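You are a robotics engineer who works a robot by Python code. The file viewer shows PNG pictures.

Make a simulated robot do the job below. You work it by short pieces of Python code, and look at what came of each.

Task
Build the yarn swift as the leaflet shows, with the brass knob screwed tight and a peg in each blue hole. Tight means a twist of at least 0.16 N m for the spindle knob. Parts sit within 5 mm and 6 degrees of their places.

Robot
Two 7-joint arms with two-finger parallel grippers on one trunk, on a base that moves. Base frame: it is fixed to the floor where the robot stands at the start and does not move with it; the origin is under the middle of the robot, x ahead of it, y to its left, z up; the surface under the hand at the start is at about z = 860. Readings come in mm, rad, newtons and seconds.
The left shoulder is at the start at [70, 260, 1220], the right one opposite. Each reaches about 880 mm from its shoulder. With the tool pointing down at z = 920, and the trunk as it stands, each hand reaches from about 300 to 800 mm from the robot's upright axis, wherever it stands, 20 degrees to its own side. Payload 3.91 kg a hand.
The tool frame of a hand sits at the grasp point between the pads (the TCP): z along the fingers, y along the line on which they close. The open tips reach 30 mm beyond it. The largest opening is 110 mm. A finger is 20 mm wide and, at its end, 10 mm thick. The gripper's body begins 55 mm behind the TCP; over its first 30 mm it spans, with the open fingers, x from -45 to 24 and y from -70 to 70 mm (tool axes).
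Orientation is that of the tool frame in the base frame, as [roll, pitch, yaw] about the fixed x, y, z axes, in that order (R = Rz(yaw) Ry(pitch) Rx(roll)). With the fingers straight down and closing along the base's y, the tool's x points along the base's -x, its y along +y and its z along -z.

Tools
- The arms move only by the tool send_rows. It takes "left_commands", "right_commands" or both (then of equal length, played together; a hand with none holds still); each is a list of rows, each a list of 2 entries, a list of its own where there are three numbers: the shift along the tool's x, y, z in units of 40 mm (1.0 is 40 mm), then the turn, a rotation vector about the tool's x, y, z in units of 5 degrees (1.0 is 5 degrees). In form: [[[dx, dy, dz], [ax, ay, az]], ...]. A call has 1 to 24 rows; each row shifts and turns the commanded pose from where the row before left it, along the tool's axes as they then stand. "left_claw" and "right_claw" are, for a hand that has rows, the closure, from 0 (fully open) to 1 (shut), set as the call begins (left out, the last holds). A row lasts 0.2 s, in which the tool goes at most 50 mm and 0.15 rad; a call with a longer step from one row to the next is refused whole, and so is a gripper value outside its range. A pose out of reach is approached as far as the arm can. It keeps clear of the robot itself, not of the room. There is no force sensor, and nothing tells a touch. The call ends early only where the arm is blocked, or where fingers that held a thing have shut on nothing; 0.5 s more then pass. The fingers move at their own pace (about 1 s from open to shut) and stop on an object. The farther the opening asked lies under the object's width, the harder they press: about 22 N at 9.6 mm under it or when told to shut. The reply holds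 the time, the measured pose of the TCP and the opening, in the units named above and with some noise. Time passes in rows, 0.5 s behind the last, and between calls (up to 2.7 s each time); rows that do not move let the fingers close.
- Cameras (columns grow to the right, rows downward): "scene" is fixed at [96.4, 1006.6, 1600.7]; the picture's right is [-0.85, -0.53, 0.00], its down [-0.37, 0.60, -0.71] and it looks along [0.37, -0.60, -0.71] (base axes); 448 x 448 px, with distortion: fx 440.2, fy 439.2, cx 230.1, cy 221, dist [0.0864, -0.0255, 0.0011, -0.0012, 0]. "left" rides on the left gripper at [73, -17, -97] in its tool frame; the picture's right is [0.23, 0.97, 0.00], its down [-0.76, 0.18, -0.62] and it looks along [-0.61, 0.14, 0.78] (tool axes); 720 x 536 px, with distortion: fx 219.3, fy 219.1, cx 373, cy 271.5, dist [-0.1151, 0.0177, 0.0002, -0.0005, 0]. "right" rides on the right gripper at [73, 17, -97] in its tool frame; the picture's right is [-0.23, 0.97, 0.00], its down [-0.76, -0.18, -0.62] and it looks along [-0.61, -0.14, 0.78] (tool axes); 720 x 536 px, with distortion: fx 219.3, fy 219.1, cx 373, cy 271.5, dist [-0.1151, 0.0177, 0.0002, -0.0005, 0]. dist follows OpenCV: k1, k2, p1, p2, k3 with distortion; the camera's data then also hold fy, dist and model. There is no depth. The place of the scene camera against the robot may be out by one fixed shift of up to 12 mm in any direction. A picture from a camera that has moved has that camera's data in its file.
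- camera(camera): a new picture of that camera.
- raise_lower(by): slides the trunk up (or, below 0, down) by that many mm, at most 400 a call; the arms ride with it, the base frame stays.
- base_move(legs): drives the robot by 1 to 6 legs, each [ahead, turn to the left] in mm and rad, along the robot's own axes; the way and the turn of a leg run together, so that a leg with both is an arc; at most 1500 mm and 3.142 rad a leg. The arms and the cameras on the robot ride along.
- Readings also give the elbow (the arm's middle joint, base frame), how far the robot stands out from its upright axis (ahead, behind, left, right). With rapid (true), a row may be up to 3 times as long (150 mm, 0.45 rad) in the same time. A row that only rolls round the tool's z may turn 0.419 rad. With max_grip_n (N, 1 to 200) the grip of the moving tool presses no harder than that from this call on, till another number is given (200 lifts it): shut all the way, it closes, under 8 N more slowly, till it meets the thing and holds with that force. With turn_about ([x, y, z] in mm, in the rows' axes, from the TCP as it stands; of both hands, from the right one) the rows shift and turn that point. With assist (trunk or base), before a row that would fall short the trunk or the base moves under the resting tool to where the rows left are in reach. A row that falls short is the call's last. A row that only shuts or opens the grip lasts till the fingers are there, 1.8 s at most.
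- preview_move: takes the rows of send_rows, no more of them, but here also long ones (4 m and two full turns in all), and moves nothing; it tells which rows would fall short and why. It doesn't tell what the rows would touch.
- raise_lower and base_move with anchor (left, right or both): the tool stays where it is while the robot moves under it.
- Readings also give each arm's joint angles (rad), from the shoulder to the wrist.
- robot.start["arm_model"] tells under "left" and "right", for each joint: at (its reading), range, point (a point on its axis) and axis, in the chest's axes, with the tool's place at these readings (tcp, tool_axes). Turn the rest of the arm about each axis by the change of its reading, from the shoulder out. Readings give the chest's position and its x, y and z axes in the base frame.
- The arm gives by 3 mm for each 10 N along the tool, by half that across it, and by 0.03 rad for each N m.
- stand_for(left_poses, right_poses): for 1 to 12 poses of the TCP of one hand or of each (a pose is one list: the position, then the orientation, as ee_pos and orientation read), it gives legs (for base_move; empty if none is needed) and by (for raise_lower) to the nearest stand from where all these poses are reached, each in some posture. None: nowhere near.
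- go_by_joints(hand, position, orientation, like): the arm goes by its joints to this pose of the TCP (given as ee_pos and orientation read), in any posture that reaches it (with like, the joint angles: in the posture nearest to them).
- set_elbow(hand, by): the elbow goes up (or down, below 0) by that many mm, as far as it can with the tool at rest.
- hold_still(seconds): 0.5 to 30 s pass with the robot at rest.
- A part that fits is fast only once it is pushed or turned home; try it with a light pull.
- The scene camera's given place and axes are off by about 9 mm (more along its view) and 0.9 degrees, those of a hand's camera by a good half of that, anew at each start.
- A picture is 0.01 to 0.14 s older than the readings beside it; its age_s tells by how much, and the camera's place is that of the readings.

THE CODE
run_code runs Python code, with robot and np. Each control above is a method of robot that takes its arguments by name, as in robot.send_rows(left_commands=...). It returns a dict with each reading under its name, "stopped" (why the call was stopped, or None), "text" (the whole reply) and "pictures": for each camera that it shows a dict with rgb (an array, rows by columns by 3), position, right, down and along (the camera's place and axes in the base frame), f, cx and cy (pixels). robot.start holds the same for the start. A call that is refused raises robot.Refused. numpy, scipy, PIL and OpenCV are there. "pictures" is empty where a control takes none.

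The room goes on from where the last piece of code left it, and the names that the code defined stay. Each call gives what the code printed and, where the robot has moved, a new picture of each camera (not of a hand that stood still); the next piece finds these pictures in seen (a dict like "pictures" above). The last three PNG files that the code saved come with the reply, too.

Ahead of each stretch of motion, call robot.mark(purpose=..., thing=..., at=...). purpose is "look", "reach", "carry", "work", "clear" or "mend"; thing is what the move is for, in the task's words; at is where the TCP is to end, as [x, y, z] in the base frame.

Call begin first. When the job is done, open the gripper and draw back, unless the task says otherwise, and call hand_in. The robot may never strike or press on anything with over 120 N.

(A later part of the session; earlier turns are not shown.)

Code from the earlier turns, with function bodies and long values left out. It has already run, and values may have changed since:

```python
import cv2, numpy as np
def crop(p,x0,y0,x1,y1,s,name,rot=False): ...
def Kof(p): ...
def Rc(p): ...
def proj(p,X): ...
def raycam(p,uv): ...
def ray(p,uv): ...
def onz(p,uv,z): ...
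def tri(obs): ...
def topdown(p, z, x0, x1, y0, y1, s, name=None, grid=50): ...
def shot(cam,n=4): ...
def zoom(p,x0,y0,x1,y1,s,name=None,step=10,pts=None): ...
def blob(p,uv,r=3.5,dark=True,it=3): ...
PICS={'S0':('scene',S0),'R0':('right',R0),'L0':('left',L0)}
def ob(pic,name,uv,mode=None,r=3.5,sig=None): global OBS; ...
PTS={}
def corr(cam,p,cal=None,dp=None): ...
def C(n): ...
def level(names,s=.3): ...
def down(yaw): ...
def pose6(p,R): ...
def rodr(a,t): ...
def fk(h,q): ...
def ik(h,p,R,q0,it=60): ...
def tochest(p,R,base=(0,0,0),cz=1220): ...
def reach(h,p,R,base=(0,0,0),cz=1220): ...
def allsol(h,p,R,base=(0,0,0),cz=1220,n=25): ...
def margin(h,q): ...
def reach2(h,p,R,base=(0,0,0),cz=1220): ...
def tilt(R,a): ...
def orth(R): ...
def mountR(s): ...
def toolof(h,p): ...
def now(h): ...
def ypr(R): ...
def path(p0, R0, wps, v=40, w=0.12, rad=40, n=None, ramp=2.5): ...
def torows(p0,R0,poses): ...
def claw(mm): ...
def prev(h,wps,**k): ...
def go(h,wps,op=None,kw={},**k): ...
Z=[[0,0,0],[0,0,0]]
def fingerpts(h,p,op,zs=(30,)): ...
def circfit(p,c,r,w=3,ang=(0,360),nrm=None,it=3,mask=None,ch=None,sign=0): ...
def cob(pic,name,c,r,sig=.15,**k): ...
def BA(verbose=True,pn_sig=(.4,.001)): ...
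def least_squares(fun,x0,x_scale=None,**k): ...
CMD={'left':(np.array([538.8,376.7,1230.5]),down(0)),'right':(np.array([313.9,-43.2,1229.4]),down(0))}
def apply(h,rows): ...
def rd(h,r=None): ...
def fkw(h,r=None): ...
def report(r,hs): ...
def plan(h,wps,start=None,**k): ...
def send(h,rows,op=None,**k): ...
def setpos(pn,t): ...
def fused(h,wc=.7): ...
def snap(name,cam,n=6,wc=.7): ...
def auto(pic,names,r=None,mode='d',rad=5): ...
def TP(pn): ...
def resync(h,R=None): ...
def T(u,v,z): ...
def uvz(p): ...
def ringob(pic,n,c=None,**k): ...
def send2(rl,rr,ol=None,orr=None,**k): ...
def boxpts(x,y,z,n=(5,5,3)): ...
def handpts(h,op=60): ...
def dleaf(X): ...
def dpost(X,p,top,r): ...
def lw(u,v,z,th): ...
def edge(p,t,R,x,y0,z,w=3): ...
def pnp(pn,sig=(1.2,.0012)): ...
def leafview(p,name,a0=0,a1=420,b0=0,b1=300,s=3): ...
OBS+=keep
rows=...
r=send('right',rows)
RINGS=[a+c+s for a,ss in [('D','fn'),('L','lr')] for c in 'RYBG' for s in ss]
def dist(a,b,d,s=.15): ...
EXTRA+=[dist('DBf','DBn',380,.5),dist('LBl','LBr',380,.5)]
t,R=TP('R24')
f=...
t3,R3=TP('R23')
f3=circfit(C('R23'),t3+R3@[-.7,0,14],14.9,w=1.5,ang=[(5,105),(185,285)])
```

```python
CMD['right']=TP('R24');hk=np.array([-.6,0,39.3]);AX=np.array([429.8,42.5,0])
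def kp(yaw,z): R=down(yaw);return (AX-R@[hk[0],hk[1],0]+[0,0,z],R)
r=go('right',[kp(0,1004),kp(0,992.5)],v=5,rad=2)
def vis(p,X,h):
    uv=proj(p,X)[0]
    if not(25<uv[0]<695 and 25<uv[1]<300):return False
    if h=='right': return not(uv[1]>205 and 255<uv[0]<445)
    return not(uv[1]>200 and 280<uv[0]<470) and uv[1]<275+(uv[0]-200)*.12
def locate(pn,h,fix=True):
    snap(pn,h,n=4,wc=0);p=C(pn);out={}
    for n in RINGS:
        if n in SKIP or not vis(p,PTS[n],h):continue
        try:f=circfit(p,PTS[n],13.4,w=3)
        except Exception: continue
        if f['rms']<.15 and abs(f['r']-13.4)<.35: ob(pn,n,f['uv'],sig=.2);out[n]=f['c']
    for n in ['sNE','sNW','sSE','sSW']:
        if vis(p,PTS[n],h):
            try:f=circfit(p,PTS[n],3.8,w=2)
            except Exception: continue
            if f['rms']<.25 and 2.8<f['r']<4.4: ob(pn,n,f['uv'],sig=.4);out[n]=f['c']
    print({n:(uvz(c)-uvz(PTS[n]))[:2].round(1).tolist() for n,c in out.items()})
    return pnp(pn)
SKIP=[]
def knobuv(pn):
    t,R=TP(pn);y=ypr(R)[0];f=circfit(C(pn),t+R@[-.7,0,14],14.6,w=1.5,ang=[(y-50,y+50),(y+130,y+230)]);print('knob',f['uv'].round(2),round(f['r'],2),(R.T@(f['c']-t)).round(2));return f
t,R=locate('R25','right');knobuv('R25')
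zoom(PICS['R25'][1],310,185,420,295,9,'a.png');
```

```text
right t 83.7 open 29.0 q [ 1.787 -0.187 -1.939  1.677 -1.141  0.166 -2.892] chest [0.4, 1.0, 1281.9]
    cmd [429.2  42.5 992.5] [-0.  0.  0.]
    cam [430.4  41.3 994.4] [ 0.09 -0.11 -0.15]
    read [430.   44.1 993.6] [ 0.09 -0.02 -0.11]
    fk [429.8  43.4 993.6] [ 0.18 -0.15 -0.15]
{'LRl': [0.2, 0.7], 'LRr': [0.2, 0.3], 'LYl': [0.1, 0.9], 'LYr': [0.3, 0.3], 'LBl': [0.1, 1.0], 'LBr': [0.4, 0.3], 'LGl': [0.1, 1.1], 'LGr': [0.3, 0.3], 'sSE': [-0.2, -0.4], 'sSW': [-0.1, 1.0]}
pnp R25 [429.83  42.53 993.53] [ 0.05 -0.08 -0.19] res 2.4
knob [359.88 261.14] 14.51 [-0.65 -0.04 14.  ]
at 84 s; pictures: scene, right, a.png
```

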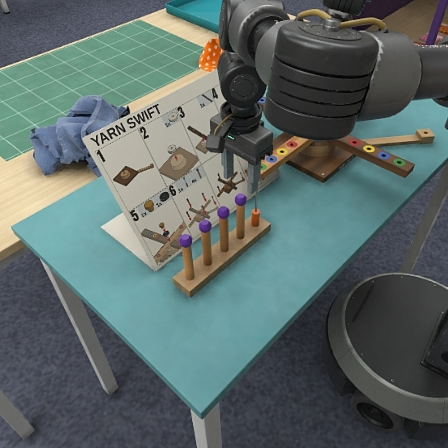

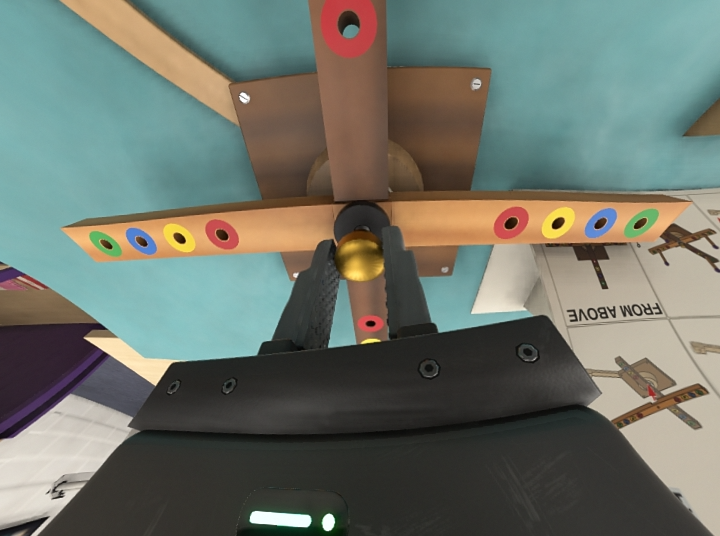

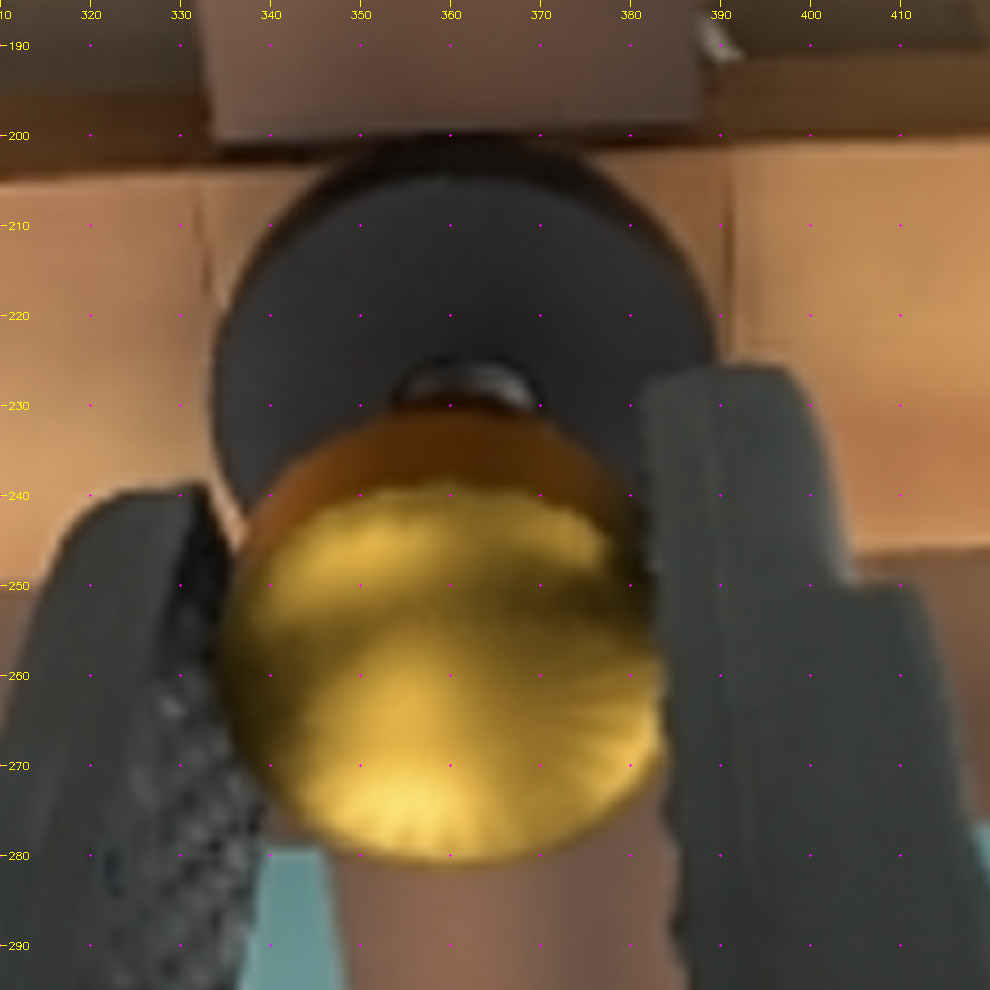

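```python
robot.mark(purpose='work',thing='brass knob',at=[429.2,42.5,986])
r=go('right',[kp(0,988.5)],v=2.5)
t,R=locate('R26','right');knobuv('R26');
```

```text
right t 84.7 open 29.0 q [ 1.778 -0.188 -1.944  1.674 -1.14   0.159 -2.892] chest [0.6, 0.9, 1281.9]
    cmd [429.2  42.5 988.5] [-0.  0.  0.]
    cam [429.7  42.2 989.3] [ 0.08 -0.17 -0.21]
    read [429.5  41.9 988.2] [ 0.09 -0.02 -0.11]
    fk [429.7  42.7 989.2] [ 0.04 -0.08 -0.11]
{'LRl': [-0.3, -0.6], 'LRr': [-0.3, 0.4], 'LYl': [-0.3, -0.6], 'LYr': [-0.2, 0.7], 'LBl': [-0.3, -0.7], 'LBr': [-0.1, 1.0], 'LGl': [-0.3, -0.7], 'LGr': [-0.3, 1.3], 'sSE': [-0.1, -0.6], 'sSW': [0.1, -0.0]}
pnp R26 [429.62  42.57 989.55] [ 0.04 -0.11 -0.23] res 2.4
knob [359.87 261.23] 14.51 [-0.72 -0.06 14.  ]
at 85 s; pictures: scene, right
```

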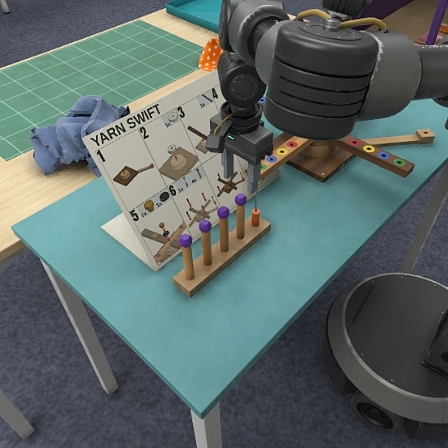

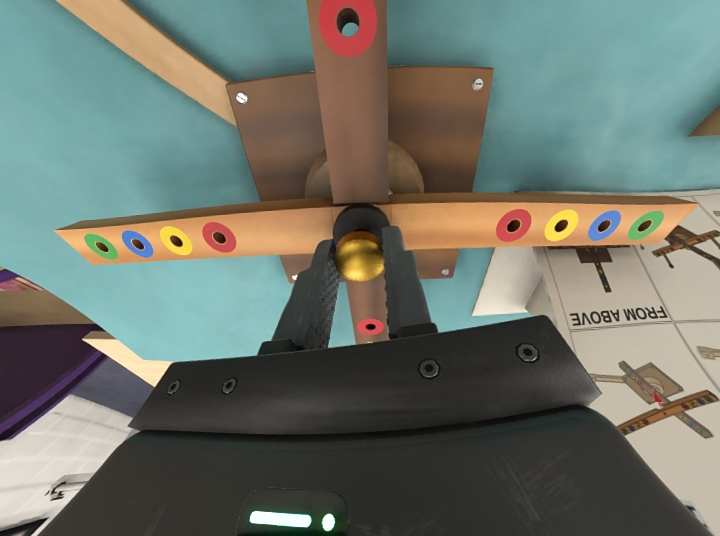

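```python
r=go('right',[kp(0,985)],v=2.5)
t,R=locate('R27','right');knobuv('R27');
```

```text
right t 85.6 open 28.9 q [ 1.777 -0.185 -1.944  1.677 -1.136  0.154 -2.894] chest [0.1, 1.2, 1282.0]
    cmd [429.2  42.5 985. ] [-0.  0.  0.]
    cam [428.8  42.9 989.1] [ 0.03 -0.32 -0.28]
    read [429.1  43.2 988.3] [ 0.09 -0.32 -0.23]
    fk [429.6  43.1 989.2] [ 0.17 -0.35 -0.24]
{'LRl': [0.1, 0.7], 'LRr': [-0.3, 0.3], 'LYl': [0.1, 0.8], 'LYr': [-0.3, 0.4], 'LBl': [0.2, 1.1], 'LBr': [-0.3, 0.3], 'LGl': [0.2, 1.2], 'LGr': [-0.4, 0.4], 'sSE': [-0.6, -0.1], 'sSW': [-0.1, 1.2]}
pnp R27 [429.35  42.58 988.64] [ 0.08 -0.27 -0.31] res 2.1
knob [360.42 261.02] 14.46 [-0.66  0.27 14.  ]
at 86 s; pictures: scene
```

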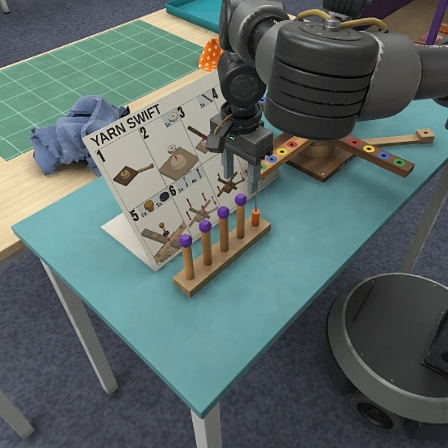

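```python
def rollrows(deg,step=20):
    n=int(np.ceil(abs(deg)/step+1));sp=np.ones(n);sp[0]=sp[-1]=.5;return [[[0,0,0],[0,0,float(a)/5]] for a in sp/sp.sum()*deg]
r=send('right',rollrows(110,15),op=0,max_grip_n=15)
t,R=locate('R28','right');knobuv('R28');
```

```text
right t 87.8 open 29.0 q [ 1.724 -0.176 -1.881  1.649 -1.225  0.127 -1.009] chest [0.4, 1.3, 1282.4]
    cmd [429.2  42.5 985. ] [-110.   -0.    0.]
    cam [429.9  43.7 987.8] [-109.94    0.06   -0.11]
    read [431.   43.6 986.7] [-109.81    0.02   -0.11]
    fk [430.4  43.3 987.7] [-109.91    0.06   -0.17]
{'DRf': [-0.2, 0.4], 'DRn': [0.4, 1.0], 'DYf': [-0.5, 0.3], 'DYn': [0.3, 1.1], 'DBf': [-0.8, 0.2], 'LRl': [0.6, -0.0], 'sNE': [-0.3, -0.3], 'sNW': [0.2, -0.1], 'sSW': [0.6, 0.7]}
pnp R28 [430.24  43.15 988.  ] [-109.78    0.01   -0.04] res 1.8
knob [359.77 261.74] 14.99 [-1.08 -0.24 14.  ]
at 88 s; pictures: scene, right
```

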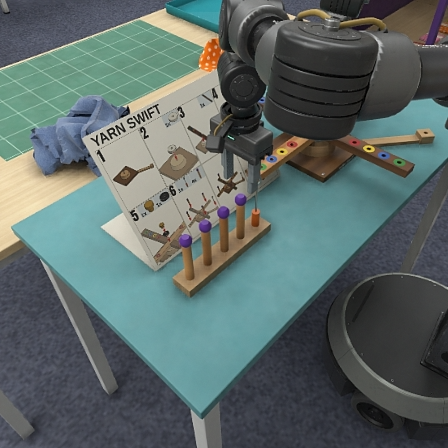

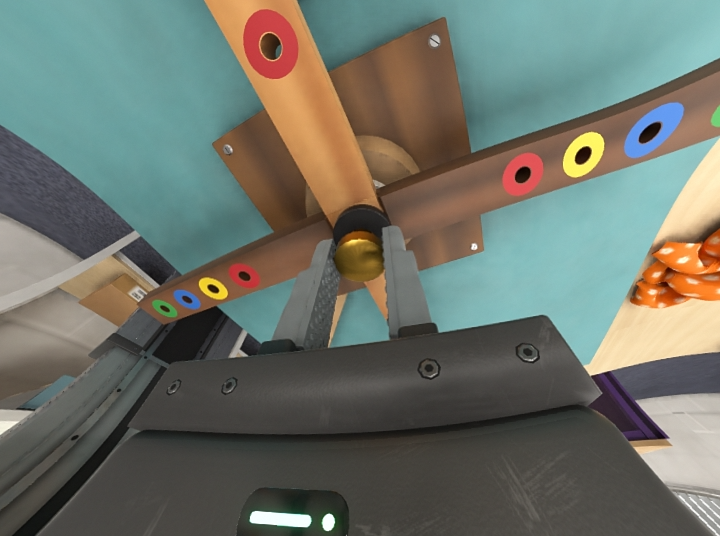

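```python
r=send('right',rollrows(110,15))
t,R=locate('R29','right');knobuv('R29');
```

```text
right t 89.9 open 29.0 q [ 1.723 -0.175 -1.88   1.655 -1.225  0.119  0.916] chest [-0.8, -0.3, 1281.7]
    cmd [429.2  42.5 985. ] [140.   0.   0.]
    cam [430.1  42.  987. ] [140.07   0.07   0.07]
    read [428.8  42.8 987.1] [140.01   0.15   0.06]
    fk [428.7  41.8 986.6] [140.08   0.08   0.12]
{'DRf': [-1.5, -0.7], 'LRr': [-1.2, -0.1], 'LYr': [-1.3, 0.2], 'sNW': [-1.0, -0.1], 'sSE': [-1.6, -0.0]}
pnp R29 [430.43  42.22 987.34] [140.14   0.03   0.11] res 1.3
knob [359.58 261.87] 15.0 [-1.13 -0.37 14.  ]
at 90 s; pictures: scene, right
```

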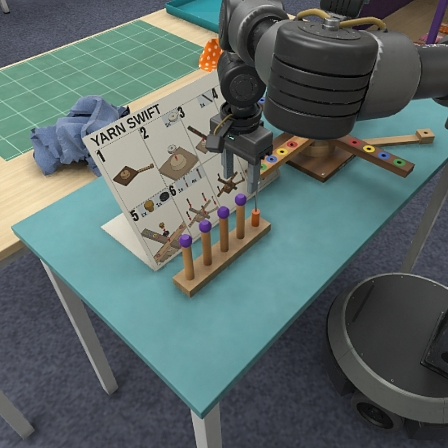

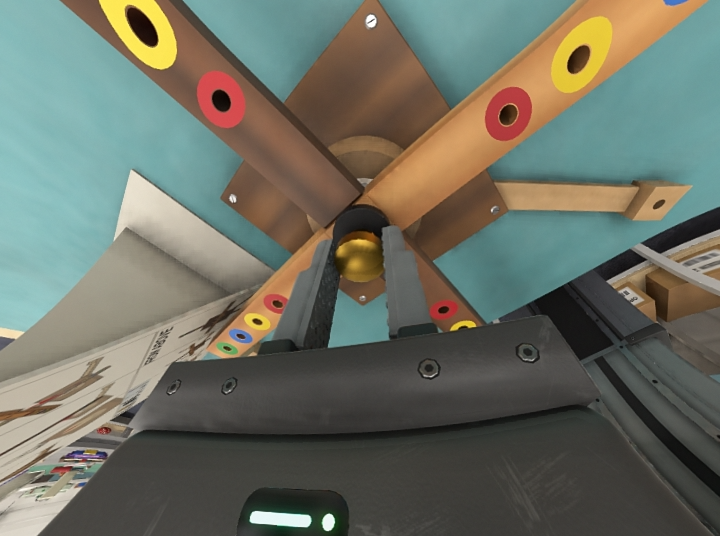

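```python
r=send('right',rollrows(110,15))
t,R=locate('R30','right');knobuv('R30');
```

```text
right t 92.2 open 29.0 q [ 1.716 -0.175 -1.869  1.649 -1.241  0.119  2.834] chest [0.2, 1.3, 1281.8]
    cmd [429.2  42.5 985. ] [30.  0. -0.]
    cam [430.8  42.6 987.6] [29.72  0.23  0.07]
    read [428.3  43.  986.7] [29.77  0.26  0.11]
    fk [429.6  43.4 987.4] [29.85  0.18  0.12]
{'DRn': [-0.3, 0.7], 'LRl': [0.0, 0.8], 'LRr': [-0.3, 0.6], 'LYl': [0.1, 0.9], 'LYr': [-0.3, 0.8], 'LBr': [-0.4, 0.9], 'sNE': [1.1, -0.2], 'sSE': [-0.7, 0.3], 'sSW': [-0.1, 1.4]}
pnp R30 [429.62  42.53 987.16] [29.75  0.31  0.09] res 2.6
knob [359.35 261.1 ] 14.39 [-0.58 -0.33 14.  ]
at 92 s; pictures: scene, right
```

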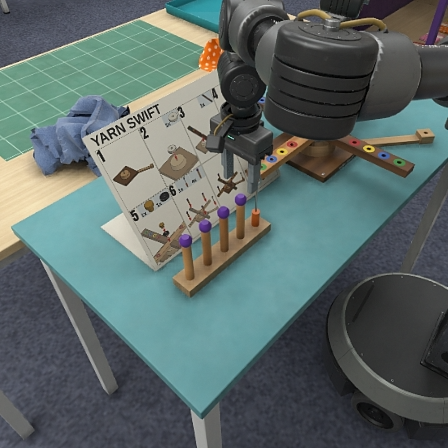

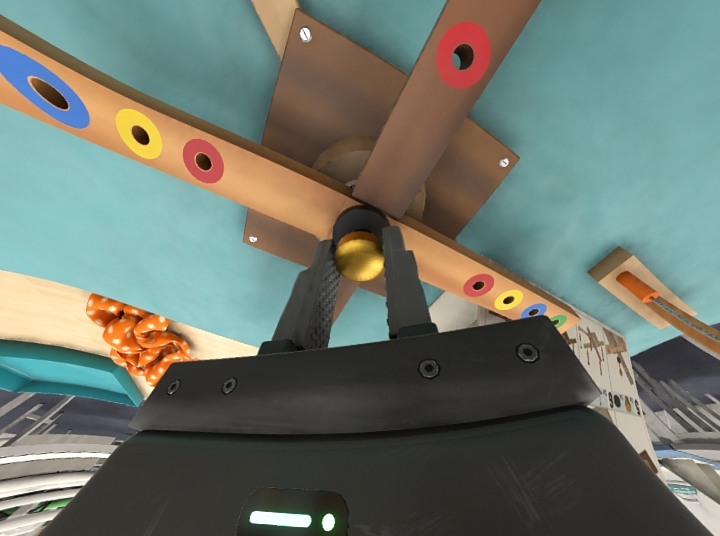

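```python
r=send('right',[Z],op=44)
r=send('right',rollrows(-330,23))
t,R=locate('R31','right')
def knobz(pn):
    p=C(pn);t,R=TP(pn);y=ypr(R)[0];best=[]
    f=circfit(p,AX+[0,0,973],14.8,w=2.5,ang=[(y-50,y+50),(y+130,y+230)])
    d=ray(p,f['uv']);o=p['position'];s=((AX-o)[:2]@d[:2])/(d[:2]@d[:2]);print('knob top',(o+s*d).round(2),f['r'].round(2),f['uv'].round(2))
for pn in ['R26','R27','R28','R29','R30','R31']: knobz(pn)
zoom(PICS['R31'][1],310,185,420,295,9,'a.png');
```

```text
right t 92.8 open 43.9 q [ 1.712 -0.175 -1.871  1.648 -1.241  0.115  2.829] chest [0.7, 1.0, 1281.7]
    cmd [429.2  42.5 985. ] [30.  0. -0.]
    cam [430.5  41.6 985. ] [30.04  0.22  0.18]
    read [430.1  42.2 986.2] [30.06  0.21  0.23]
    fk [430.   42.6 985.2] [30.05  0.21  0.14]
right t 96.5 open 43.9 q [ 1.927 -0.264 -2.159  1.71  -0.853  0.251 -2.791] chest [0.7, 1.0, 1282.1]
    cmd [429.2  42.5 985. ] [ 0.  0. -0.]
    cam [429.3  43.  986.5] [ 0.02 -0.08 -0.13]
    read [429.3  42.  985.9] [ 0.03  0.03 -0.17]
    fk [429.1  43.4 986. ] [ 0.21 -0.05 -0.12]
{'LRl': [-0.2, 0.9], 'LRr': [-0.5, 0.6], 'LYl': [-0.1, 1.1], 'LYr': [-0.5, 0.8], 'LBl': [-0.1, 1.4], 'LBr': [-0.6, 0.9], 'LGl': [0.0, 1.6], 'LGr': [-0.7, 1.1], 'sNW': [0.1, 1.0], 'sSE': [-0.8, 0.0], 'sSW': [-0.4, 1.5]}
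pnp R31 [429.49  42.2  985.92] [ 0.06  0.02 -0.16] res 2.5
knob top [429.85  42.66 976.31] 14.89 [359.76 261.23]
knob top [429.95  42.96 974.82] 14.7 [360.41 261.02]
knob top [429.83  42.48 974.44] 15.14 [359.73 261.72]
knob top [430.14  42.7  974.17] 15.05 [359.56 261.87]
knob top [429.82  42.37 973.84] 14.42 [359.35 261.1 ]
knob top [429.8   42.49 973.9 ] 14.53 [360.1  262.53]
at 97 s; pictures: scene, right, a.png
```

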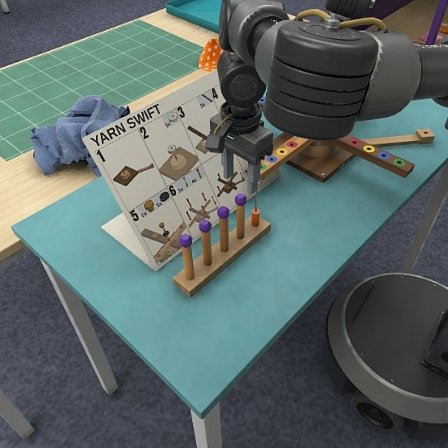

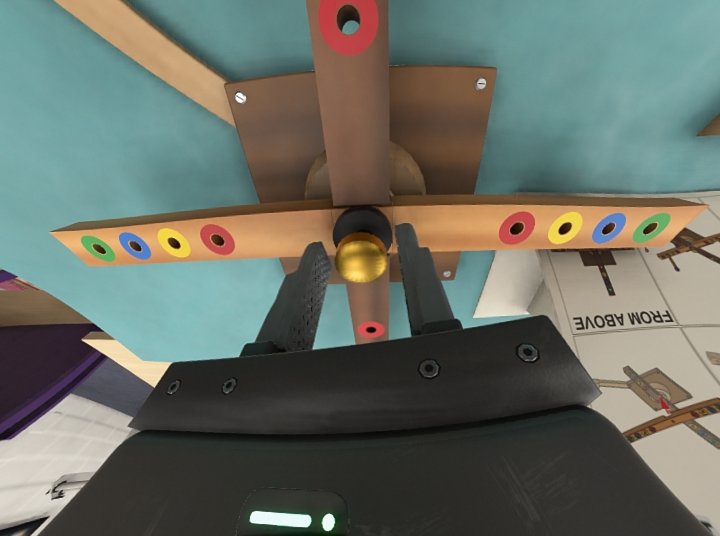

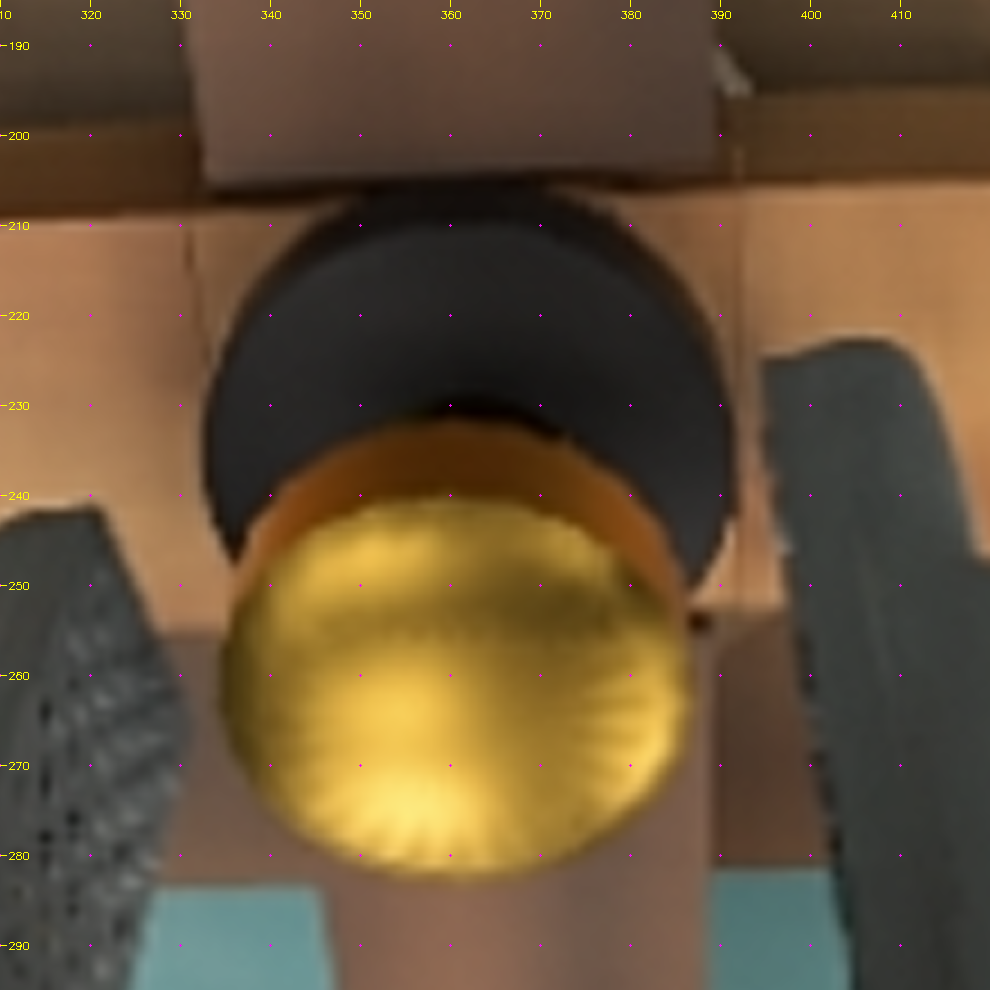

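```python
r=send('right',[Z],op=0,max_grip_n=15)
def screw(deg,dz):
    rows=rollrows(deg,15);rows[0][0][2]=dz/80;rows[-1][0][2]=dz/80;return send('right',rows)
r=screw(110,.6)
t,R=locate('R32','right');knobz('R32')
```

```text
right t 97.9 open 28.9 q [ 1.927 -0.264 -2.161  1.703 -0.853  0.258 -2.794] chest [0.7, 1.2, 1282.1]
    cmd [429.2  42.5 985. ] [ 0.  0. -0.]
    cam [428.9  42.3 986.5] [0.2  0.01 0.08]
    read [430.4  42.1 985.2] [ 0.09 -0.03  0.06]
    fk [430.7  43.3 986.2] [0.05 0.04 0.02]
right t 100.1 open 28.9 q [ 1.742 -0.182 -1.909  1.66  -1.187  0.133 -0.986] chest [0.5, 1.3, 1282.2]
    cmd [429.2  42.5 984.4] [-110.   -0.    0.]
    cam [429.6  41.9 985.6] [-110.35    0.07    0.09]
    read [430.1  42.  984.9] [-110.27   -0.09    0.11]
    fk [429.7  44.2 986.2] [-110.28   -0.07    0.14]
{'DRf': [-0.4, 0.4], 'DRn': [-0.8, 0.5], 'DYf': [-0.5, 0.3], 'DYn': [-1.1, 0.5], 'DBf': [-0.7, 0.3], 'LRl': [-0.1, 0.2], 'sNE': [-0.5, -0.5], 'sNW': [-0.2, 0.1], 'sSW': [-0.3, 0.7]}
pnp R32 [429.96  42.45 985.64] [-110.26   -0.02    0.17] res 1.5
knob top [430.11  42.25 973.2 ] 14.8 [359.98 261.96]
at 100 s; pictures: scene, right
```

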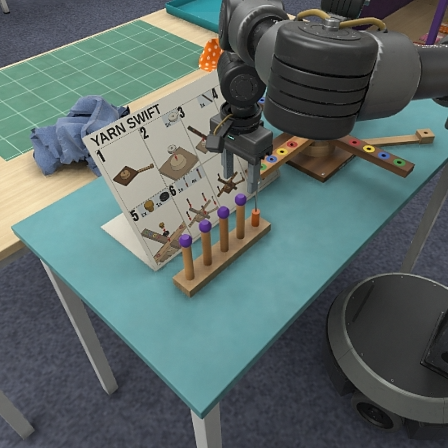

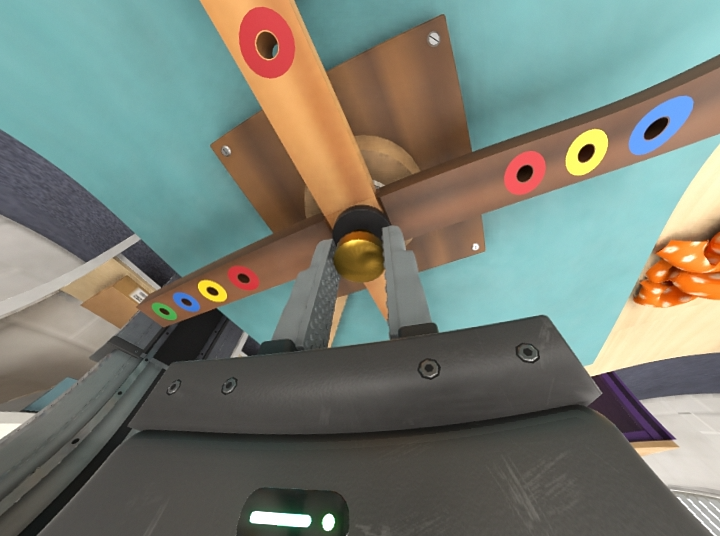

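```python
r=screw(110,.5)
t,R=locate('R33','right');knobz('R33')
```

```text
right t 102.2 open 28.9 q [ 1.735 -0.18  -1.901  1.66  -1.201  0.127  0.932] chest [1.1, 0.3, 1281.2]
    cmd [429.2  42.5 983.9] [140.   0.   0.]
    cam [430.3  43.7 985.5] [139.67   0.06   0.19]
    read [429.9  43.7 984.5] [139.66   0.03   0.17]
    fk [430.   42.  984.7] [139.7    0.01   0.2 ]
{'DRf': [-0.2, 0.3], 'LRr': [0.2, 0.5], 'LYr': [0.2, 0.8], 'sSE': [0.1, 0.7]}
pnp R33 [429.94  42.58 985.27] [139.67   0.04   0.21] res 0.8
knob top [430.11  42.68 973.32] 14.91 [359.16 262.35]
at 102 s; pictures: scene, right
```

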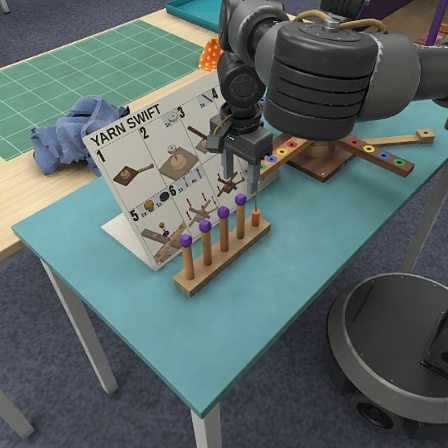

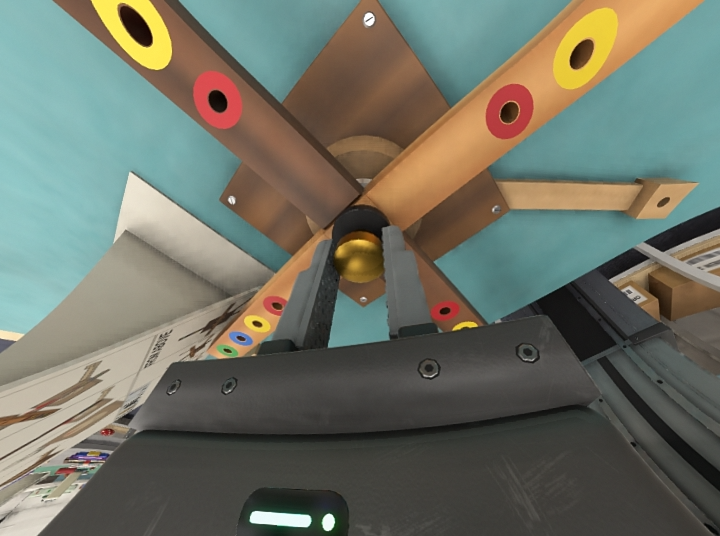

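```python
r=screw(110,.4)
t,R=locate('R34','right');knobz('R34')
```

```text
right t 104.4 open 28.9 q [ 1.695 -0.168 -1.848  1.642 -1.265  0.103  2.819] chest [0.6, 0.4, 1281.2]
    cmd [429.2  42.5 983.5] [30.  0. -0.]
    cam [430.5  43.7 985.8] [30.01  0.09  0.13]
    read [430.2  43.6 984.2] [29.94  0.03  0.06]
    fk [430.7  42.2 985. ] [29.94 -0.01  0.1 ]
{'DRn': [0.3, 0.2], 'LRl': [0.2, 0.5], 'LRr': [0.4, 0.5], 'LYr': [0.5, 0.6], 'LBr': [0.5, 0.6], 'sNE': [1.7, 0.1], 'sSE': [-0.0, -0.1], 'sSW': [0.2, 0.9]}
pnp R34 [430.11  42.71 984.97] [29.93  0.14  0.14] res 2.7
knob top [429.83  42.35 972.86] 14.25 [359.04 261.65]
at 104 s; pictures: scene, right
```

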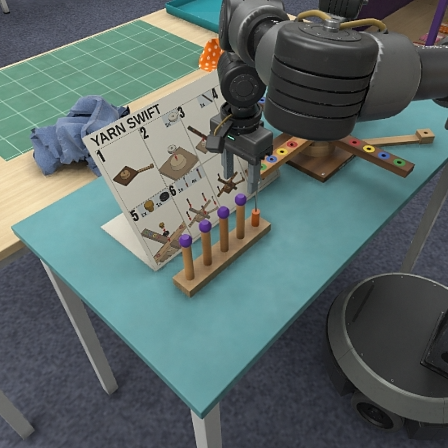

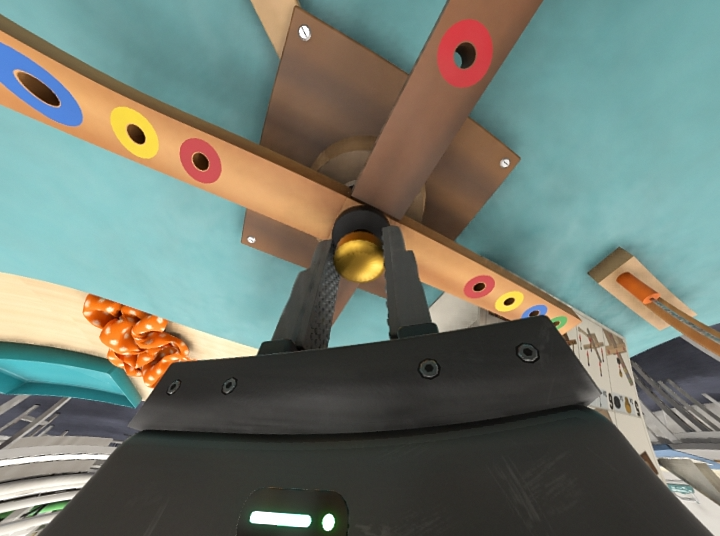

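```python
r=send('right',[Z],op=44)
t,R=locate('R35','right');knobz('R35')
r=send('right',rollrows(-330,23))
t,R=locate('R36','right');knobz('R36')
r=send('right',[Z],op=0,max_grip_n=15)
t,R=locate('R37','right');knobz('R37')
r=screw(110,.3)
t,R=locate('R38','right');knobz('R38')
```

```text
right t 105.2 open 44.1 q [ 1.693 -0.169 -1.848  1.642 -1.267  0.101  2.82 ] chest [0.7, -0.1, 1281.2]
    cmd [429.2  42.5 983.5] [30.  0. -0.]
    cam [430.   43.1 985.2] [29.95  0.1   0.17]
    read [429.   43.6 983.8] [29.88 -0.03  0.23]
    fk [430.3  41.6 984.2] [29.92  0.06  0.12]
{'DRn': [0.1, 0.4], 'LRl': [-0.0, 0.6], 'LRr': [0.3, 0.7], 'LYr': [0.4, 0.8], 'LBr': [0.4, 0.8], 'sNE': [1.6, 0.1], 'sSE': [-0.2, -0.0], 'sSW': [-0.1, 1.1]}
pnp R35 [429.63  42.1  984.38] [29.83  0.17  0.18] res 2.9
knob top [429.94  41.73 973.24] 14.38 [358.67 263.5 ]
right t 108.8 open 44.1 q [ 1.922 -0.262 -2.155  1.709 -0.86   0.248 -2.791] chest [-0.4, 0.5, 1282.6]
    cmd [429.2  42.5 983.5] [ 0.  0. -0.]
    cam [429.3  42.8 984.1] [-0.04  0.01 -0.17]
    read [428.7  42.2 984.4] [-0.03  0.03 -0.23]
    fk [428.   42.6 985.9] [ 0.04 -0.02 -0.12]
{'LRl': [-0.0, 0.8], 'LRr': [-0.3, 0.0], 'LYl': [-0.0, 1.0], 'LYr': [-0.3, 0.1], 'LBl': [0.0, 1.4], 'LBr': [-0.3, 0.2], 'LGl': [0.1, 1.7], 'LGr': [-0.5, 0.3], 'sNW': [0.3, 0.7], 'sSE': [-0.7, -0.5], 'sSW': [-0.4, 1.1]}
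pnp R36 [428.91  42.21 984.5 ] [-0.03  0.11 -0.19] res 2.6
knob top [429.83  42.59 973.12] 14.43 [360.52 264.01]
right t 109.8 open 29.3 q [ 1.92  -0.262 -2.155  1.709 -0.86   0.246 -2.793] chest [1.1, 1.0, 1281.4]
    cmd [429.2  42.5 983.5] [ 0.  0. -0.]
    cam [428.8  43.3 984.8] [-0.08  0.09 -0.21]
    read [429.3  42.6 984.6] [-0.03 -0.03 -0.23]
    fk [429.2  43.2 983.9] [ 0.16 -0.04 -0.1 ]
{'LRl': [-0.6, 0.3], 'LRr': [-0.7, 0.3], 'LYl': [-0.5, 0.3], 'LYr': [-0.7, 0.3], 'LBl': [-0.6, 0.3], 'LBr': [-0.7, 0.2], 'LGl': [-0.5, 0.3], 'LGr': [-0.7, 0.3], 'sSE': [-1.0, -0.4], 'sSW': [-0.5, 0.8]}
pnp R37 [429.67  42.68 984.31] [-0.06  0.1  -0.26] res 2.4
knob top [429.88  42.72 972.89] 14.36 [359.63 263.1 ]
right t 112.0 open 29.1 q [ 1.735 -0.182 -1.908  1.655 -1.194  0.133 -0.995] chest [1.1, 1.0, 1281.4]
    cmd [429.2  42.5 983.2] [-110.   -0.    0.]
    cam [429.3  42.3 984. ] [-110.08    0.1    -0.11]
    read [429.7  42.9 984.3] [-110.04    0.15   -0.11]
    fk [430.1  42.8 983.3] [-110.06    0.05   -0.2 ]
{'DRf': [-0.4, 0.1], 'DRn': [-0.3, -0.2], 'DYf': [-0.6, 0.1], 'DYn': [-0.5, -0.3], 'DBf': [-0.6, 0.2], 'LRl': [-0.4, -0.6], 'sNE': [-0.1, -0.6], 'sNW': [-0.4, -0.2], 'sSW': [-0.3, -0.4]}
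pnp R38 [430.07  42.83 983.96] [-110.16    0.09   -0.04] res 2.6
knob top [429.89  42.43 972.63] 14.78 [359.6  263.58]
at 112 s; pictures: scene, right
```

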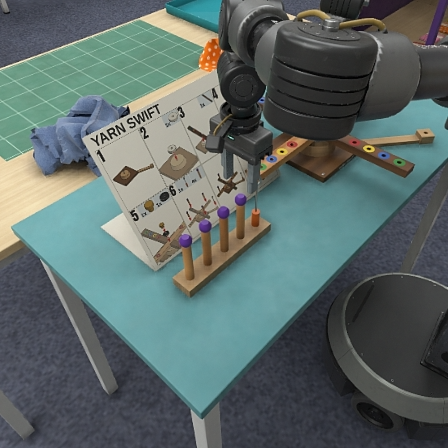

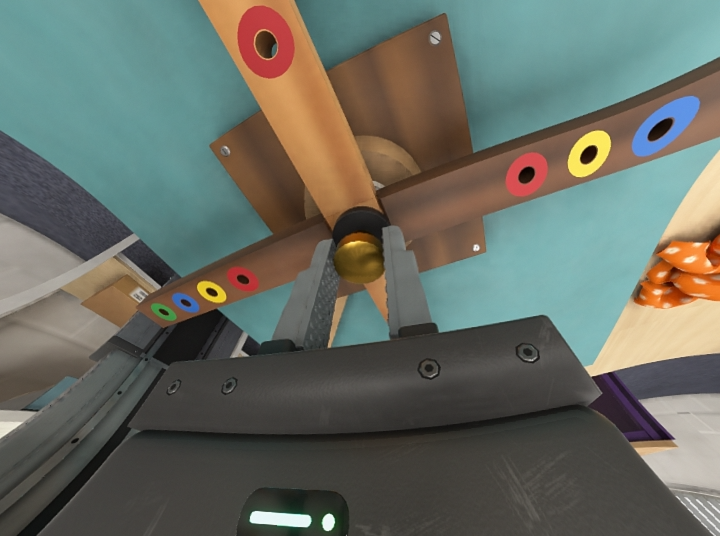

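```python
r=screw(110,.3)
t,R=locate('R39','right');knobz('R39')
```

```text
right t 114.2 open 29.1 q [ 1.716 -0.175 -1.883  1.651 -1.223  0.113  0.922] chest [1.0, 0.9, 1281.7]
    cmd [429.2  42.5 982.9] [140.   0.   0.]
    cam [430.1  42.5 984. ] [139.65   0.01   0.08]
    read [429.7  42.4 983.2] [139.66  -0.03   0.11]
    fk [431.   42.9 983.6] [139.5    0.12   0.1 ]
{'DRf': [-0.1, 0.4], 'LRr': [0.2, 0.4], 'LYr': [0.3, 0.5], 'sNW': [0.0, 1.2], 'sSE': [-0.1, 0.3]}
pnp R39 [430.32  42.38 983.69] [139.59  -0.03   0.11] res 1.2
knob top [430.13  42.69 972.44] 14.78 [359.39 263.63]
at 114 s; pictures: scene, right
```

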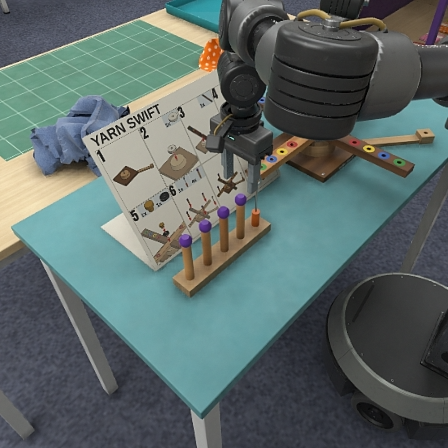

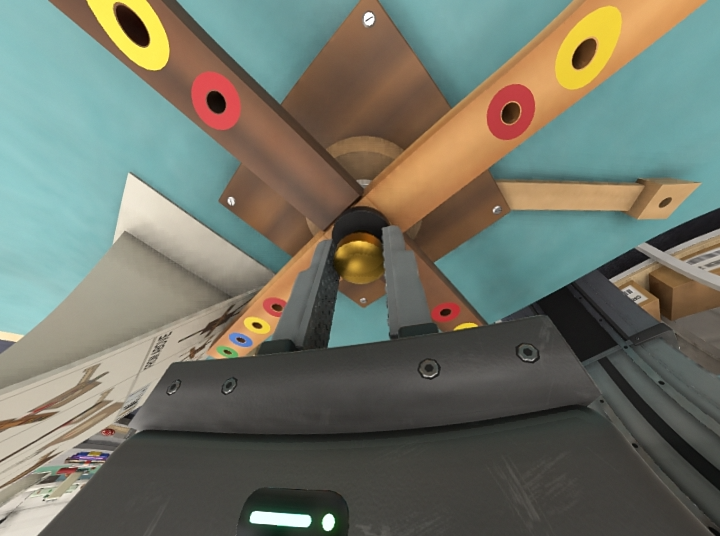

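```python
r=screw(110,.3)
t,R=locate('R40','right');knobz('R40')
```

```text
right t 116.3 open 29.1 q [ 1.716 -0.178 -1.883  1.648 -1.227  0.117  2.84 ] chest [0.3, -0.4, 1283.8]
    cmd [429.2  42.5 982.6] [30.  0. -0.]
    cam [430.   41.9 983.5] [29.74  0.2   0.12]
    read [429.4  42.4 982.9] [29.71  0.21  0.06]
    fk [429.7  41.6 985.5] [29.59  0.2   0.1 ]
{'DRn': [-0.2, -0.6], 'LRl': [0.4, 0.2], 'LRr': [0.4, -0.9], 'LYr': [0.5, -1.0], 'LBr': [0.4, -1.1], 'sNE': [1.9, -1.3], 'sSE': [-0.4, -1.3], 'sSW': [-0.2, 0.4]}
pnp R40 [429.78  42.56 983.51] [29.66  0.28  0.15] res 2.8
knob top [429.84  42.24 972.02] 14.11 [358.94 262.8 ]
at 116 s; pictures: scene, right
```

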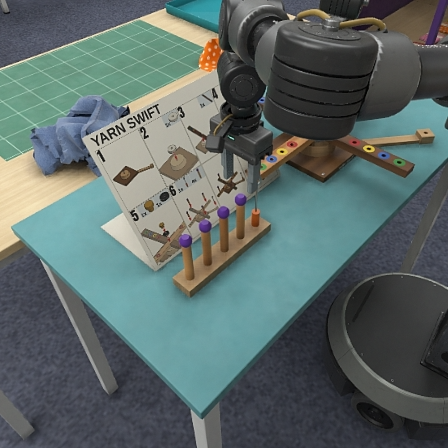

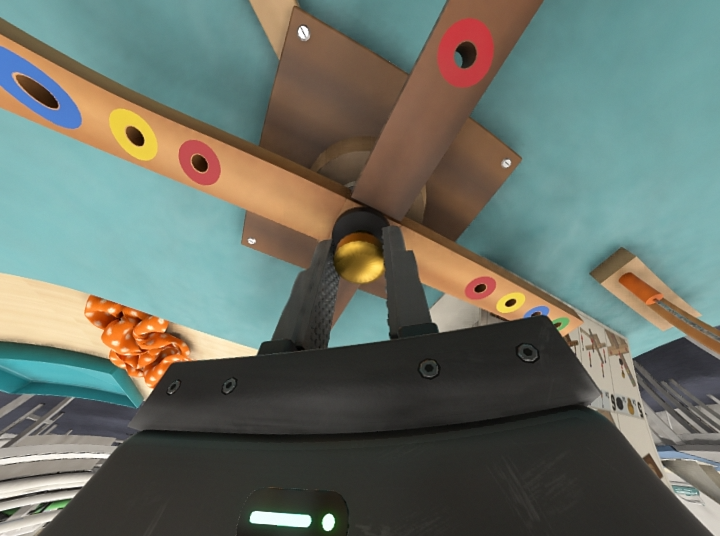

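```python
r=send('right',[Z],op=44)
t,R=locate('R41','right');knobz('R41')
r=send('right',rollrows(-330,23))
t,R=locate('R42','right');knobz('R42')
r=send('right',[Z],op=0,max_grip_n=15)
t,R=locate('R43','right');knobz('R43')
r=screw(110,.3)
t,R=locate('R44','right');knobz('R44')
```

```text
right t 116.8 open 44.4 q [ 1.714 -0.178 -1.881  1.649 -1.229  0.115  2.84 ] chest [-0.9, 1.1, 1281.9]
    cmd [429.2  42.5 982.6] [30.  0. -0.]
    cam [428.1  41.7 983.6] [29.65  0.1   0.07]
    read [428.3  43.3 982.2] [29.66  0.21  0.17]
    fk [428.   43.4 983.6] [29.65  0.18  0.06]
{'DRn': [-0.8, 0.7], 'LRl': [-0.7, 1.1], 'LRr': [-0.9, 1.2], 'LYr': [-0.8, 1.5], 'LBr': [-0.9, 1.9], 'sNE': [0.3, 0.6], 'sSE': [-1.1, 0.6], 'sSW': [-0.9, 1.7]}
pnp R41 [428.75  42.01 983.32] [29.54  0.3   0.14] res 3.4
knob top [429.87  42.08 972.12] 14.17 [359.1  264.69]
right t 120.4 open 44.4 q [ 1.922 -0.264 -2.159  1.707 -0.857  0.25  -2.794] chest [0.5, 1.2, 1280.4]
    cmd [429.2  42.5 982.6] [ 0.  0. -0.]
    cam [429.3  42.5 983.4] [ 0.23  0.02 -0.06]
    read [429.4  42.5 983.4] [ 0.32 -0.03 -0.06]
    fk [429.1  43.1 982.9] [ 0.2   0.07 -0.07]
{'LRl': [-0.6, -0.2], 'LRr': [-0.4, 0.5], 'LYl': [-0.7, -0.3], 'LYr': [-0.3, 0.7], 'LBl': [-0.7, -0.3], 'LBr': [-0.2, 0.9], 'LGl': [-0.8, -0.4], 'LGr': [-0.2, 1.2], 'sSE': [-0.5, -0.5], 'sSW': [-0.4, 0.4]}
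pnp R42 [429.42  42.57 983.6 ] [ 0.15  0.06 -0.12] res 2.7
knob top [429.79  42.47 972.13] 14.28 [359.44 263.37]
right t 122.3 open 28.7 q [ 1.92  -0.262 -2.159  1.703 -0.857  0.251 -2.789] chest [0.5, 1.3, 1280.4]
    cmd [429.2  42.5 982.6] [ 0.  0. -0.]
    cam [430.4  41.7 982.9] [-0.23 -0.05 -0.03]
    read [429.6  42.6 983.1] [-0.21 -0.03  0.  ]
    fk [430.4  43.3 982.8] [-0.36 -0.04 -0.03]
{'LRl': [0.3, -0.0], 'LRr': [0.4, 0.7], 'LYl': [0.2, -0.0], 'LYr': [0.4, 1.0], 'LBl': [0.2, -0.0], 'LBr': [0.4, 1.3], 'LGl': [0.2, 0.0], 'LGr': [0.5, 1.6], 'sNW': [0.3, 0.7], 'sSE': [0.4, -0.4], 'sSW': [0.5, 0.5]}
pnp R43 [429.58  42.55 983.32] [-0.3   0.03 -0.06] res 2.8
knob top [429.78  42.45 972.17] 14.32 [359.32 263.49]
right t 124.5 open 28.7 q [ 1.735 -0.18  -1.908  1.655 -1.19   0.129 -0.988] chest [0.5, 1.9, 1281.7]
    cmd [429.2  42.5 982.3] [-110.   -0.    0.]
    cam [430.1  43.6 984. ] [-110.56    0.04    0.02]
    read [430.6  42.4 981.8] [-110.56    0.03   -0.  ]
    fk [430.6  44.3 983.8] [-110.54   -0.02    0.14]
{'DRf': [0.4, 0.5], 'DRn': [-0.3, 0.6], 'DYf': [0.4, 0.4], 'DYn': [-0.5, 0.6], 'DBf': [0.5, 0.4], 'LRl': [0.2, 0.4], 'sNW': [0.5, 0.4], 'sSW': [0.3, 0.6]}
pnp R44 [430.12  43.02 983.04] [-110.54    0.03    0.08] res 2.0
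knob top [429.83  42.48 971.7 ] 14.67 [359.59 263.85]
at 125 s; pictures: scene, right
```

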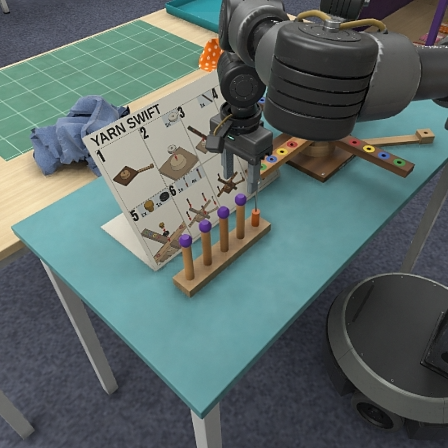

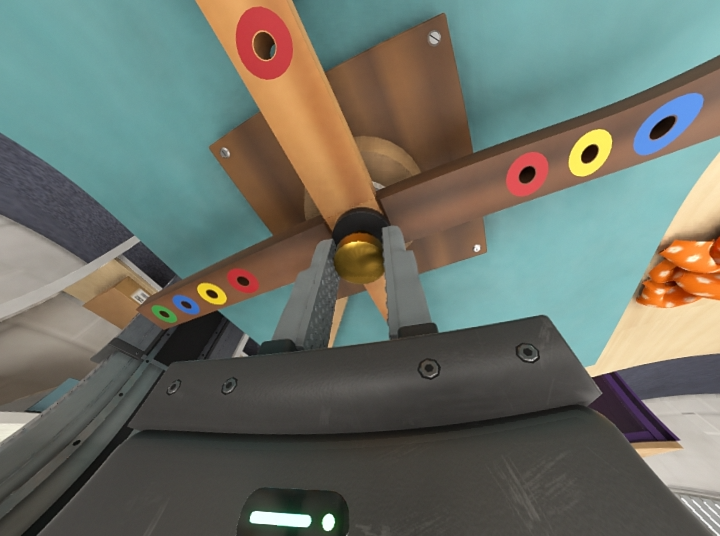

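```python
r=screw(110,.3)
t,R=locate('R45','right');knobz('R45')
```

```text
right t 126.8 open 28.7 q [ 1.724 -0.178 -1.899  1.656 -1.203  0.12   0.927] chest [0.9, 0.4, 1281.1]
    cmd [429.2  42.5 982. ] [140.   0.   0.]
    cam [429.6  42.  982.5] [139.57   0.12  -0.14]
    read [429.8  42.1 983. ] [139.66   0.09  -0.06]
    fk [429.6  42.4 981.3] [139.66   0.05  -0.07]
{'DRf': [-1.2, -0.6], 'LRr': [-0.7, 0.2], 'LYr': [-0.7, 0.5], 'sNW': [-0.8, 0.2], 'sSE': [-1.0, 0.3]}
pnp R45 [430.52  42.21 982.77] [139.63   0.08  -0.09] res 1.3
knob top [430.13  42.69 971.44] 14.65 [359.54 263.82]
at 127 s; pictures: scene, right
```

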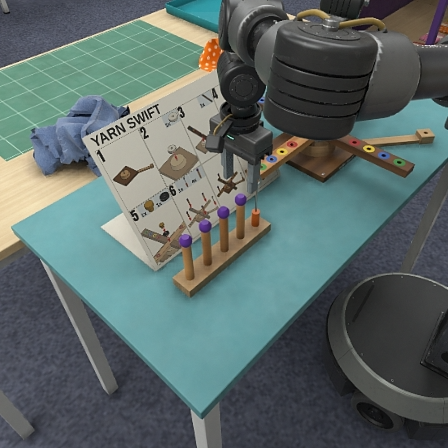

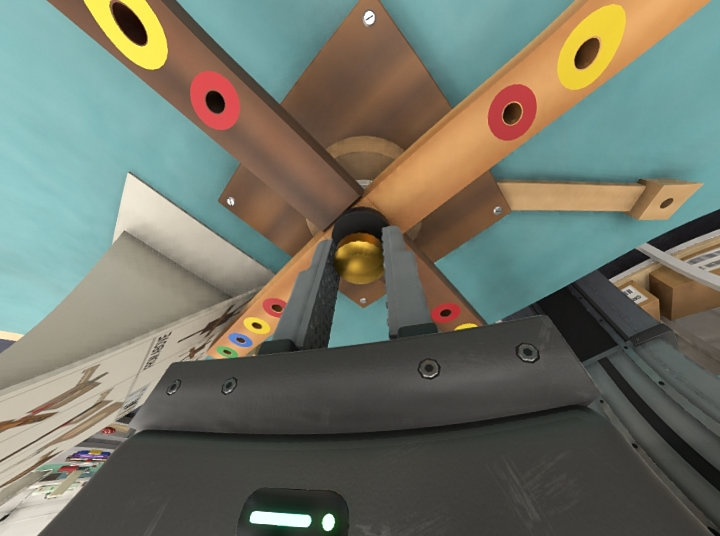

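```python
r=screw(110,.3)
t,R=locate('R46','right');knobz('R46')
```

```text
right t 129.8 open 28.7 q [ 1.676 -0.166 -1.834  1.642 -1.285  0.084  2.82 ] chest [1.0, 1.4, 1281.9]
    cmd [429.2  42.5 981.7] [30.  0. -0.]
    cam [429.9  41.8 982.4] [29.73  0.15  0.17]
    read [429.3  42.2 982.7] [29.66  0.09  0.06]
    fk [429.4  42.9 982.2] [29.75  0.08  0.08]
{'DRn': [-0.3, -0.3], 'LRl': [-0.4, -0.4], 'LRr': [-0.2, -0.0], 'LYr': [-0.1, 0.1], 'LBr': [-0.0, 0.2], 'sNE': [0.8, -0.5], 'sSE': [-0.7, -0.8], 'sSW': [-0.4, 0.4]}
pnp R46 [429.76  42.51 982.54] [29.63  0.22  0.15] res 3.4
knob top [429.88  42.04 971.29] 14.03 [358.62 263.08]
at 130 s; pictures: scene, right
```

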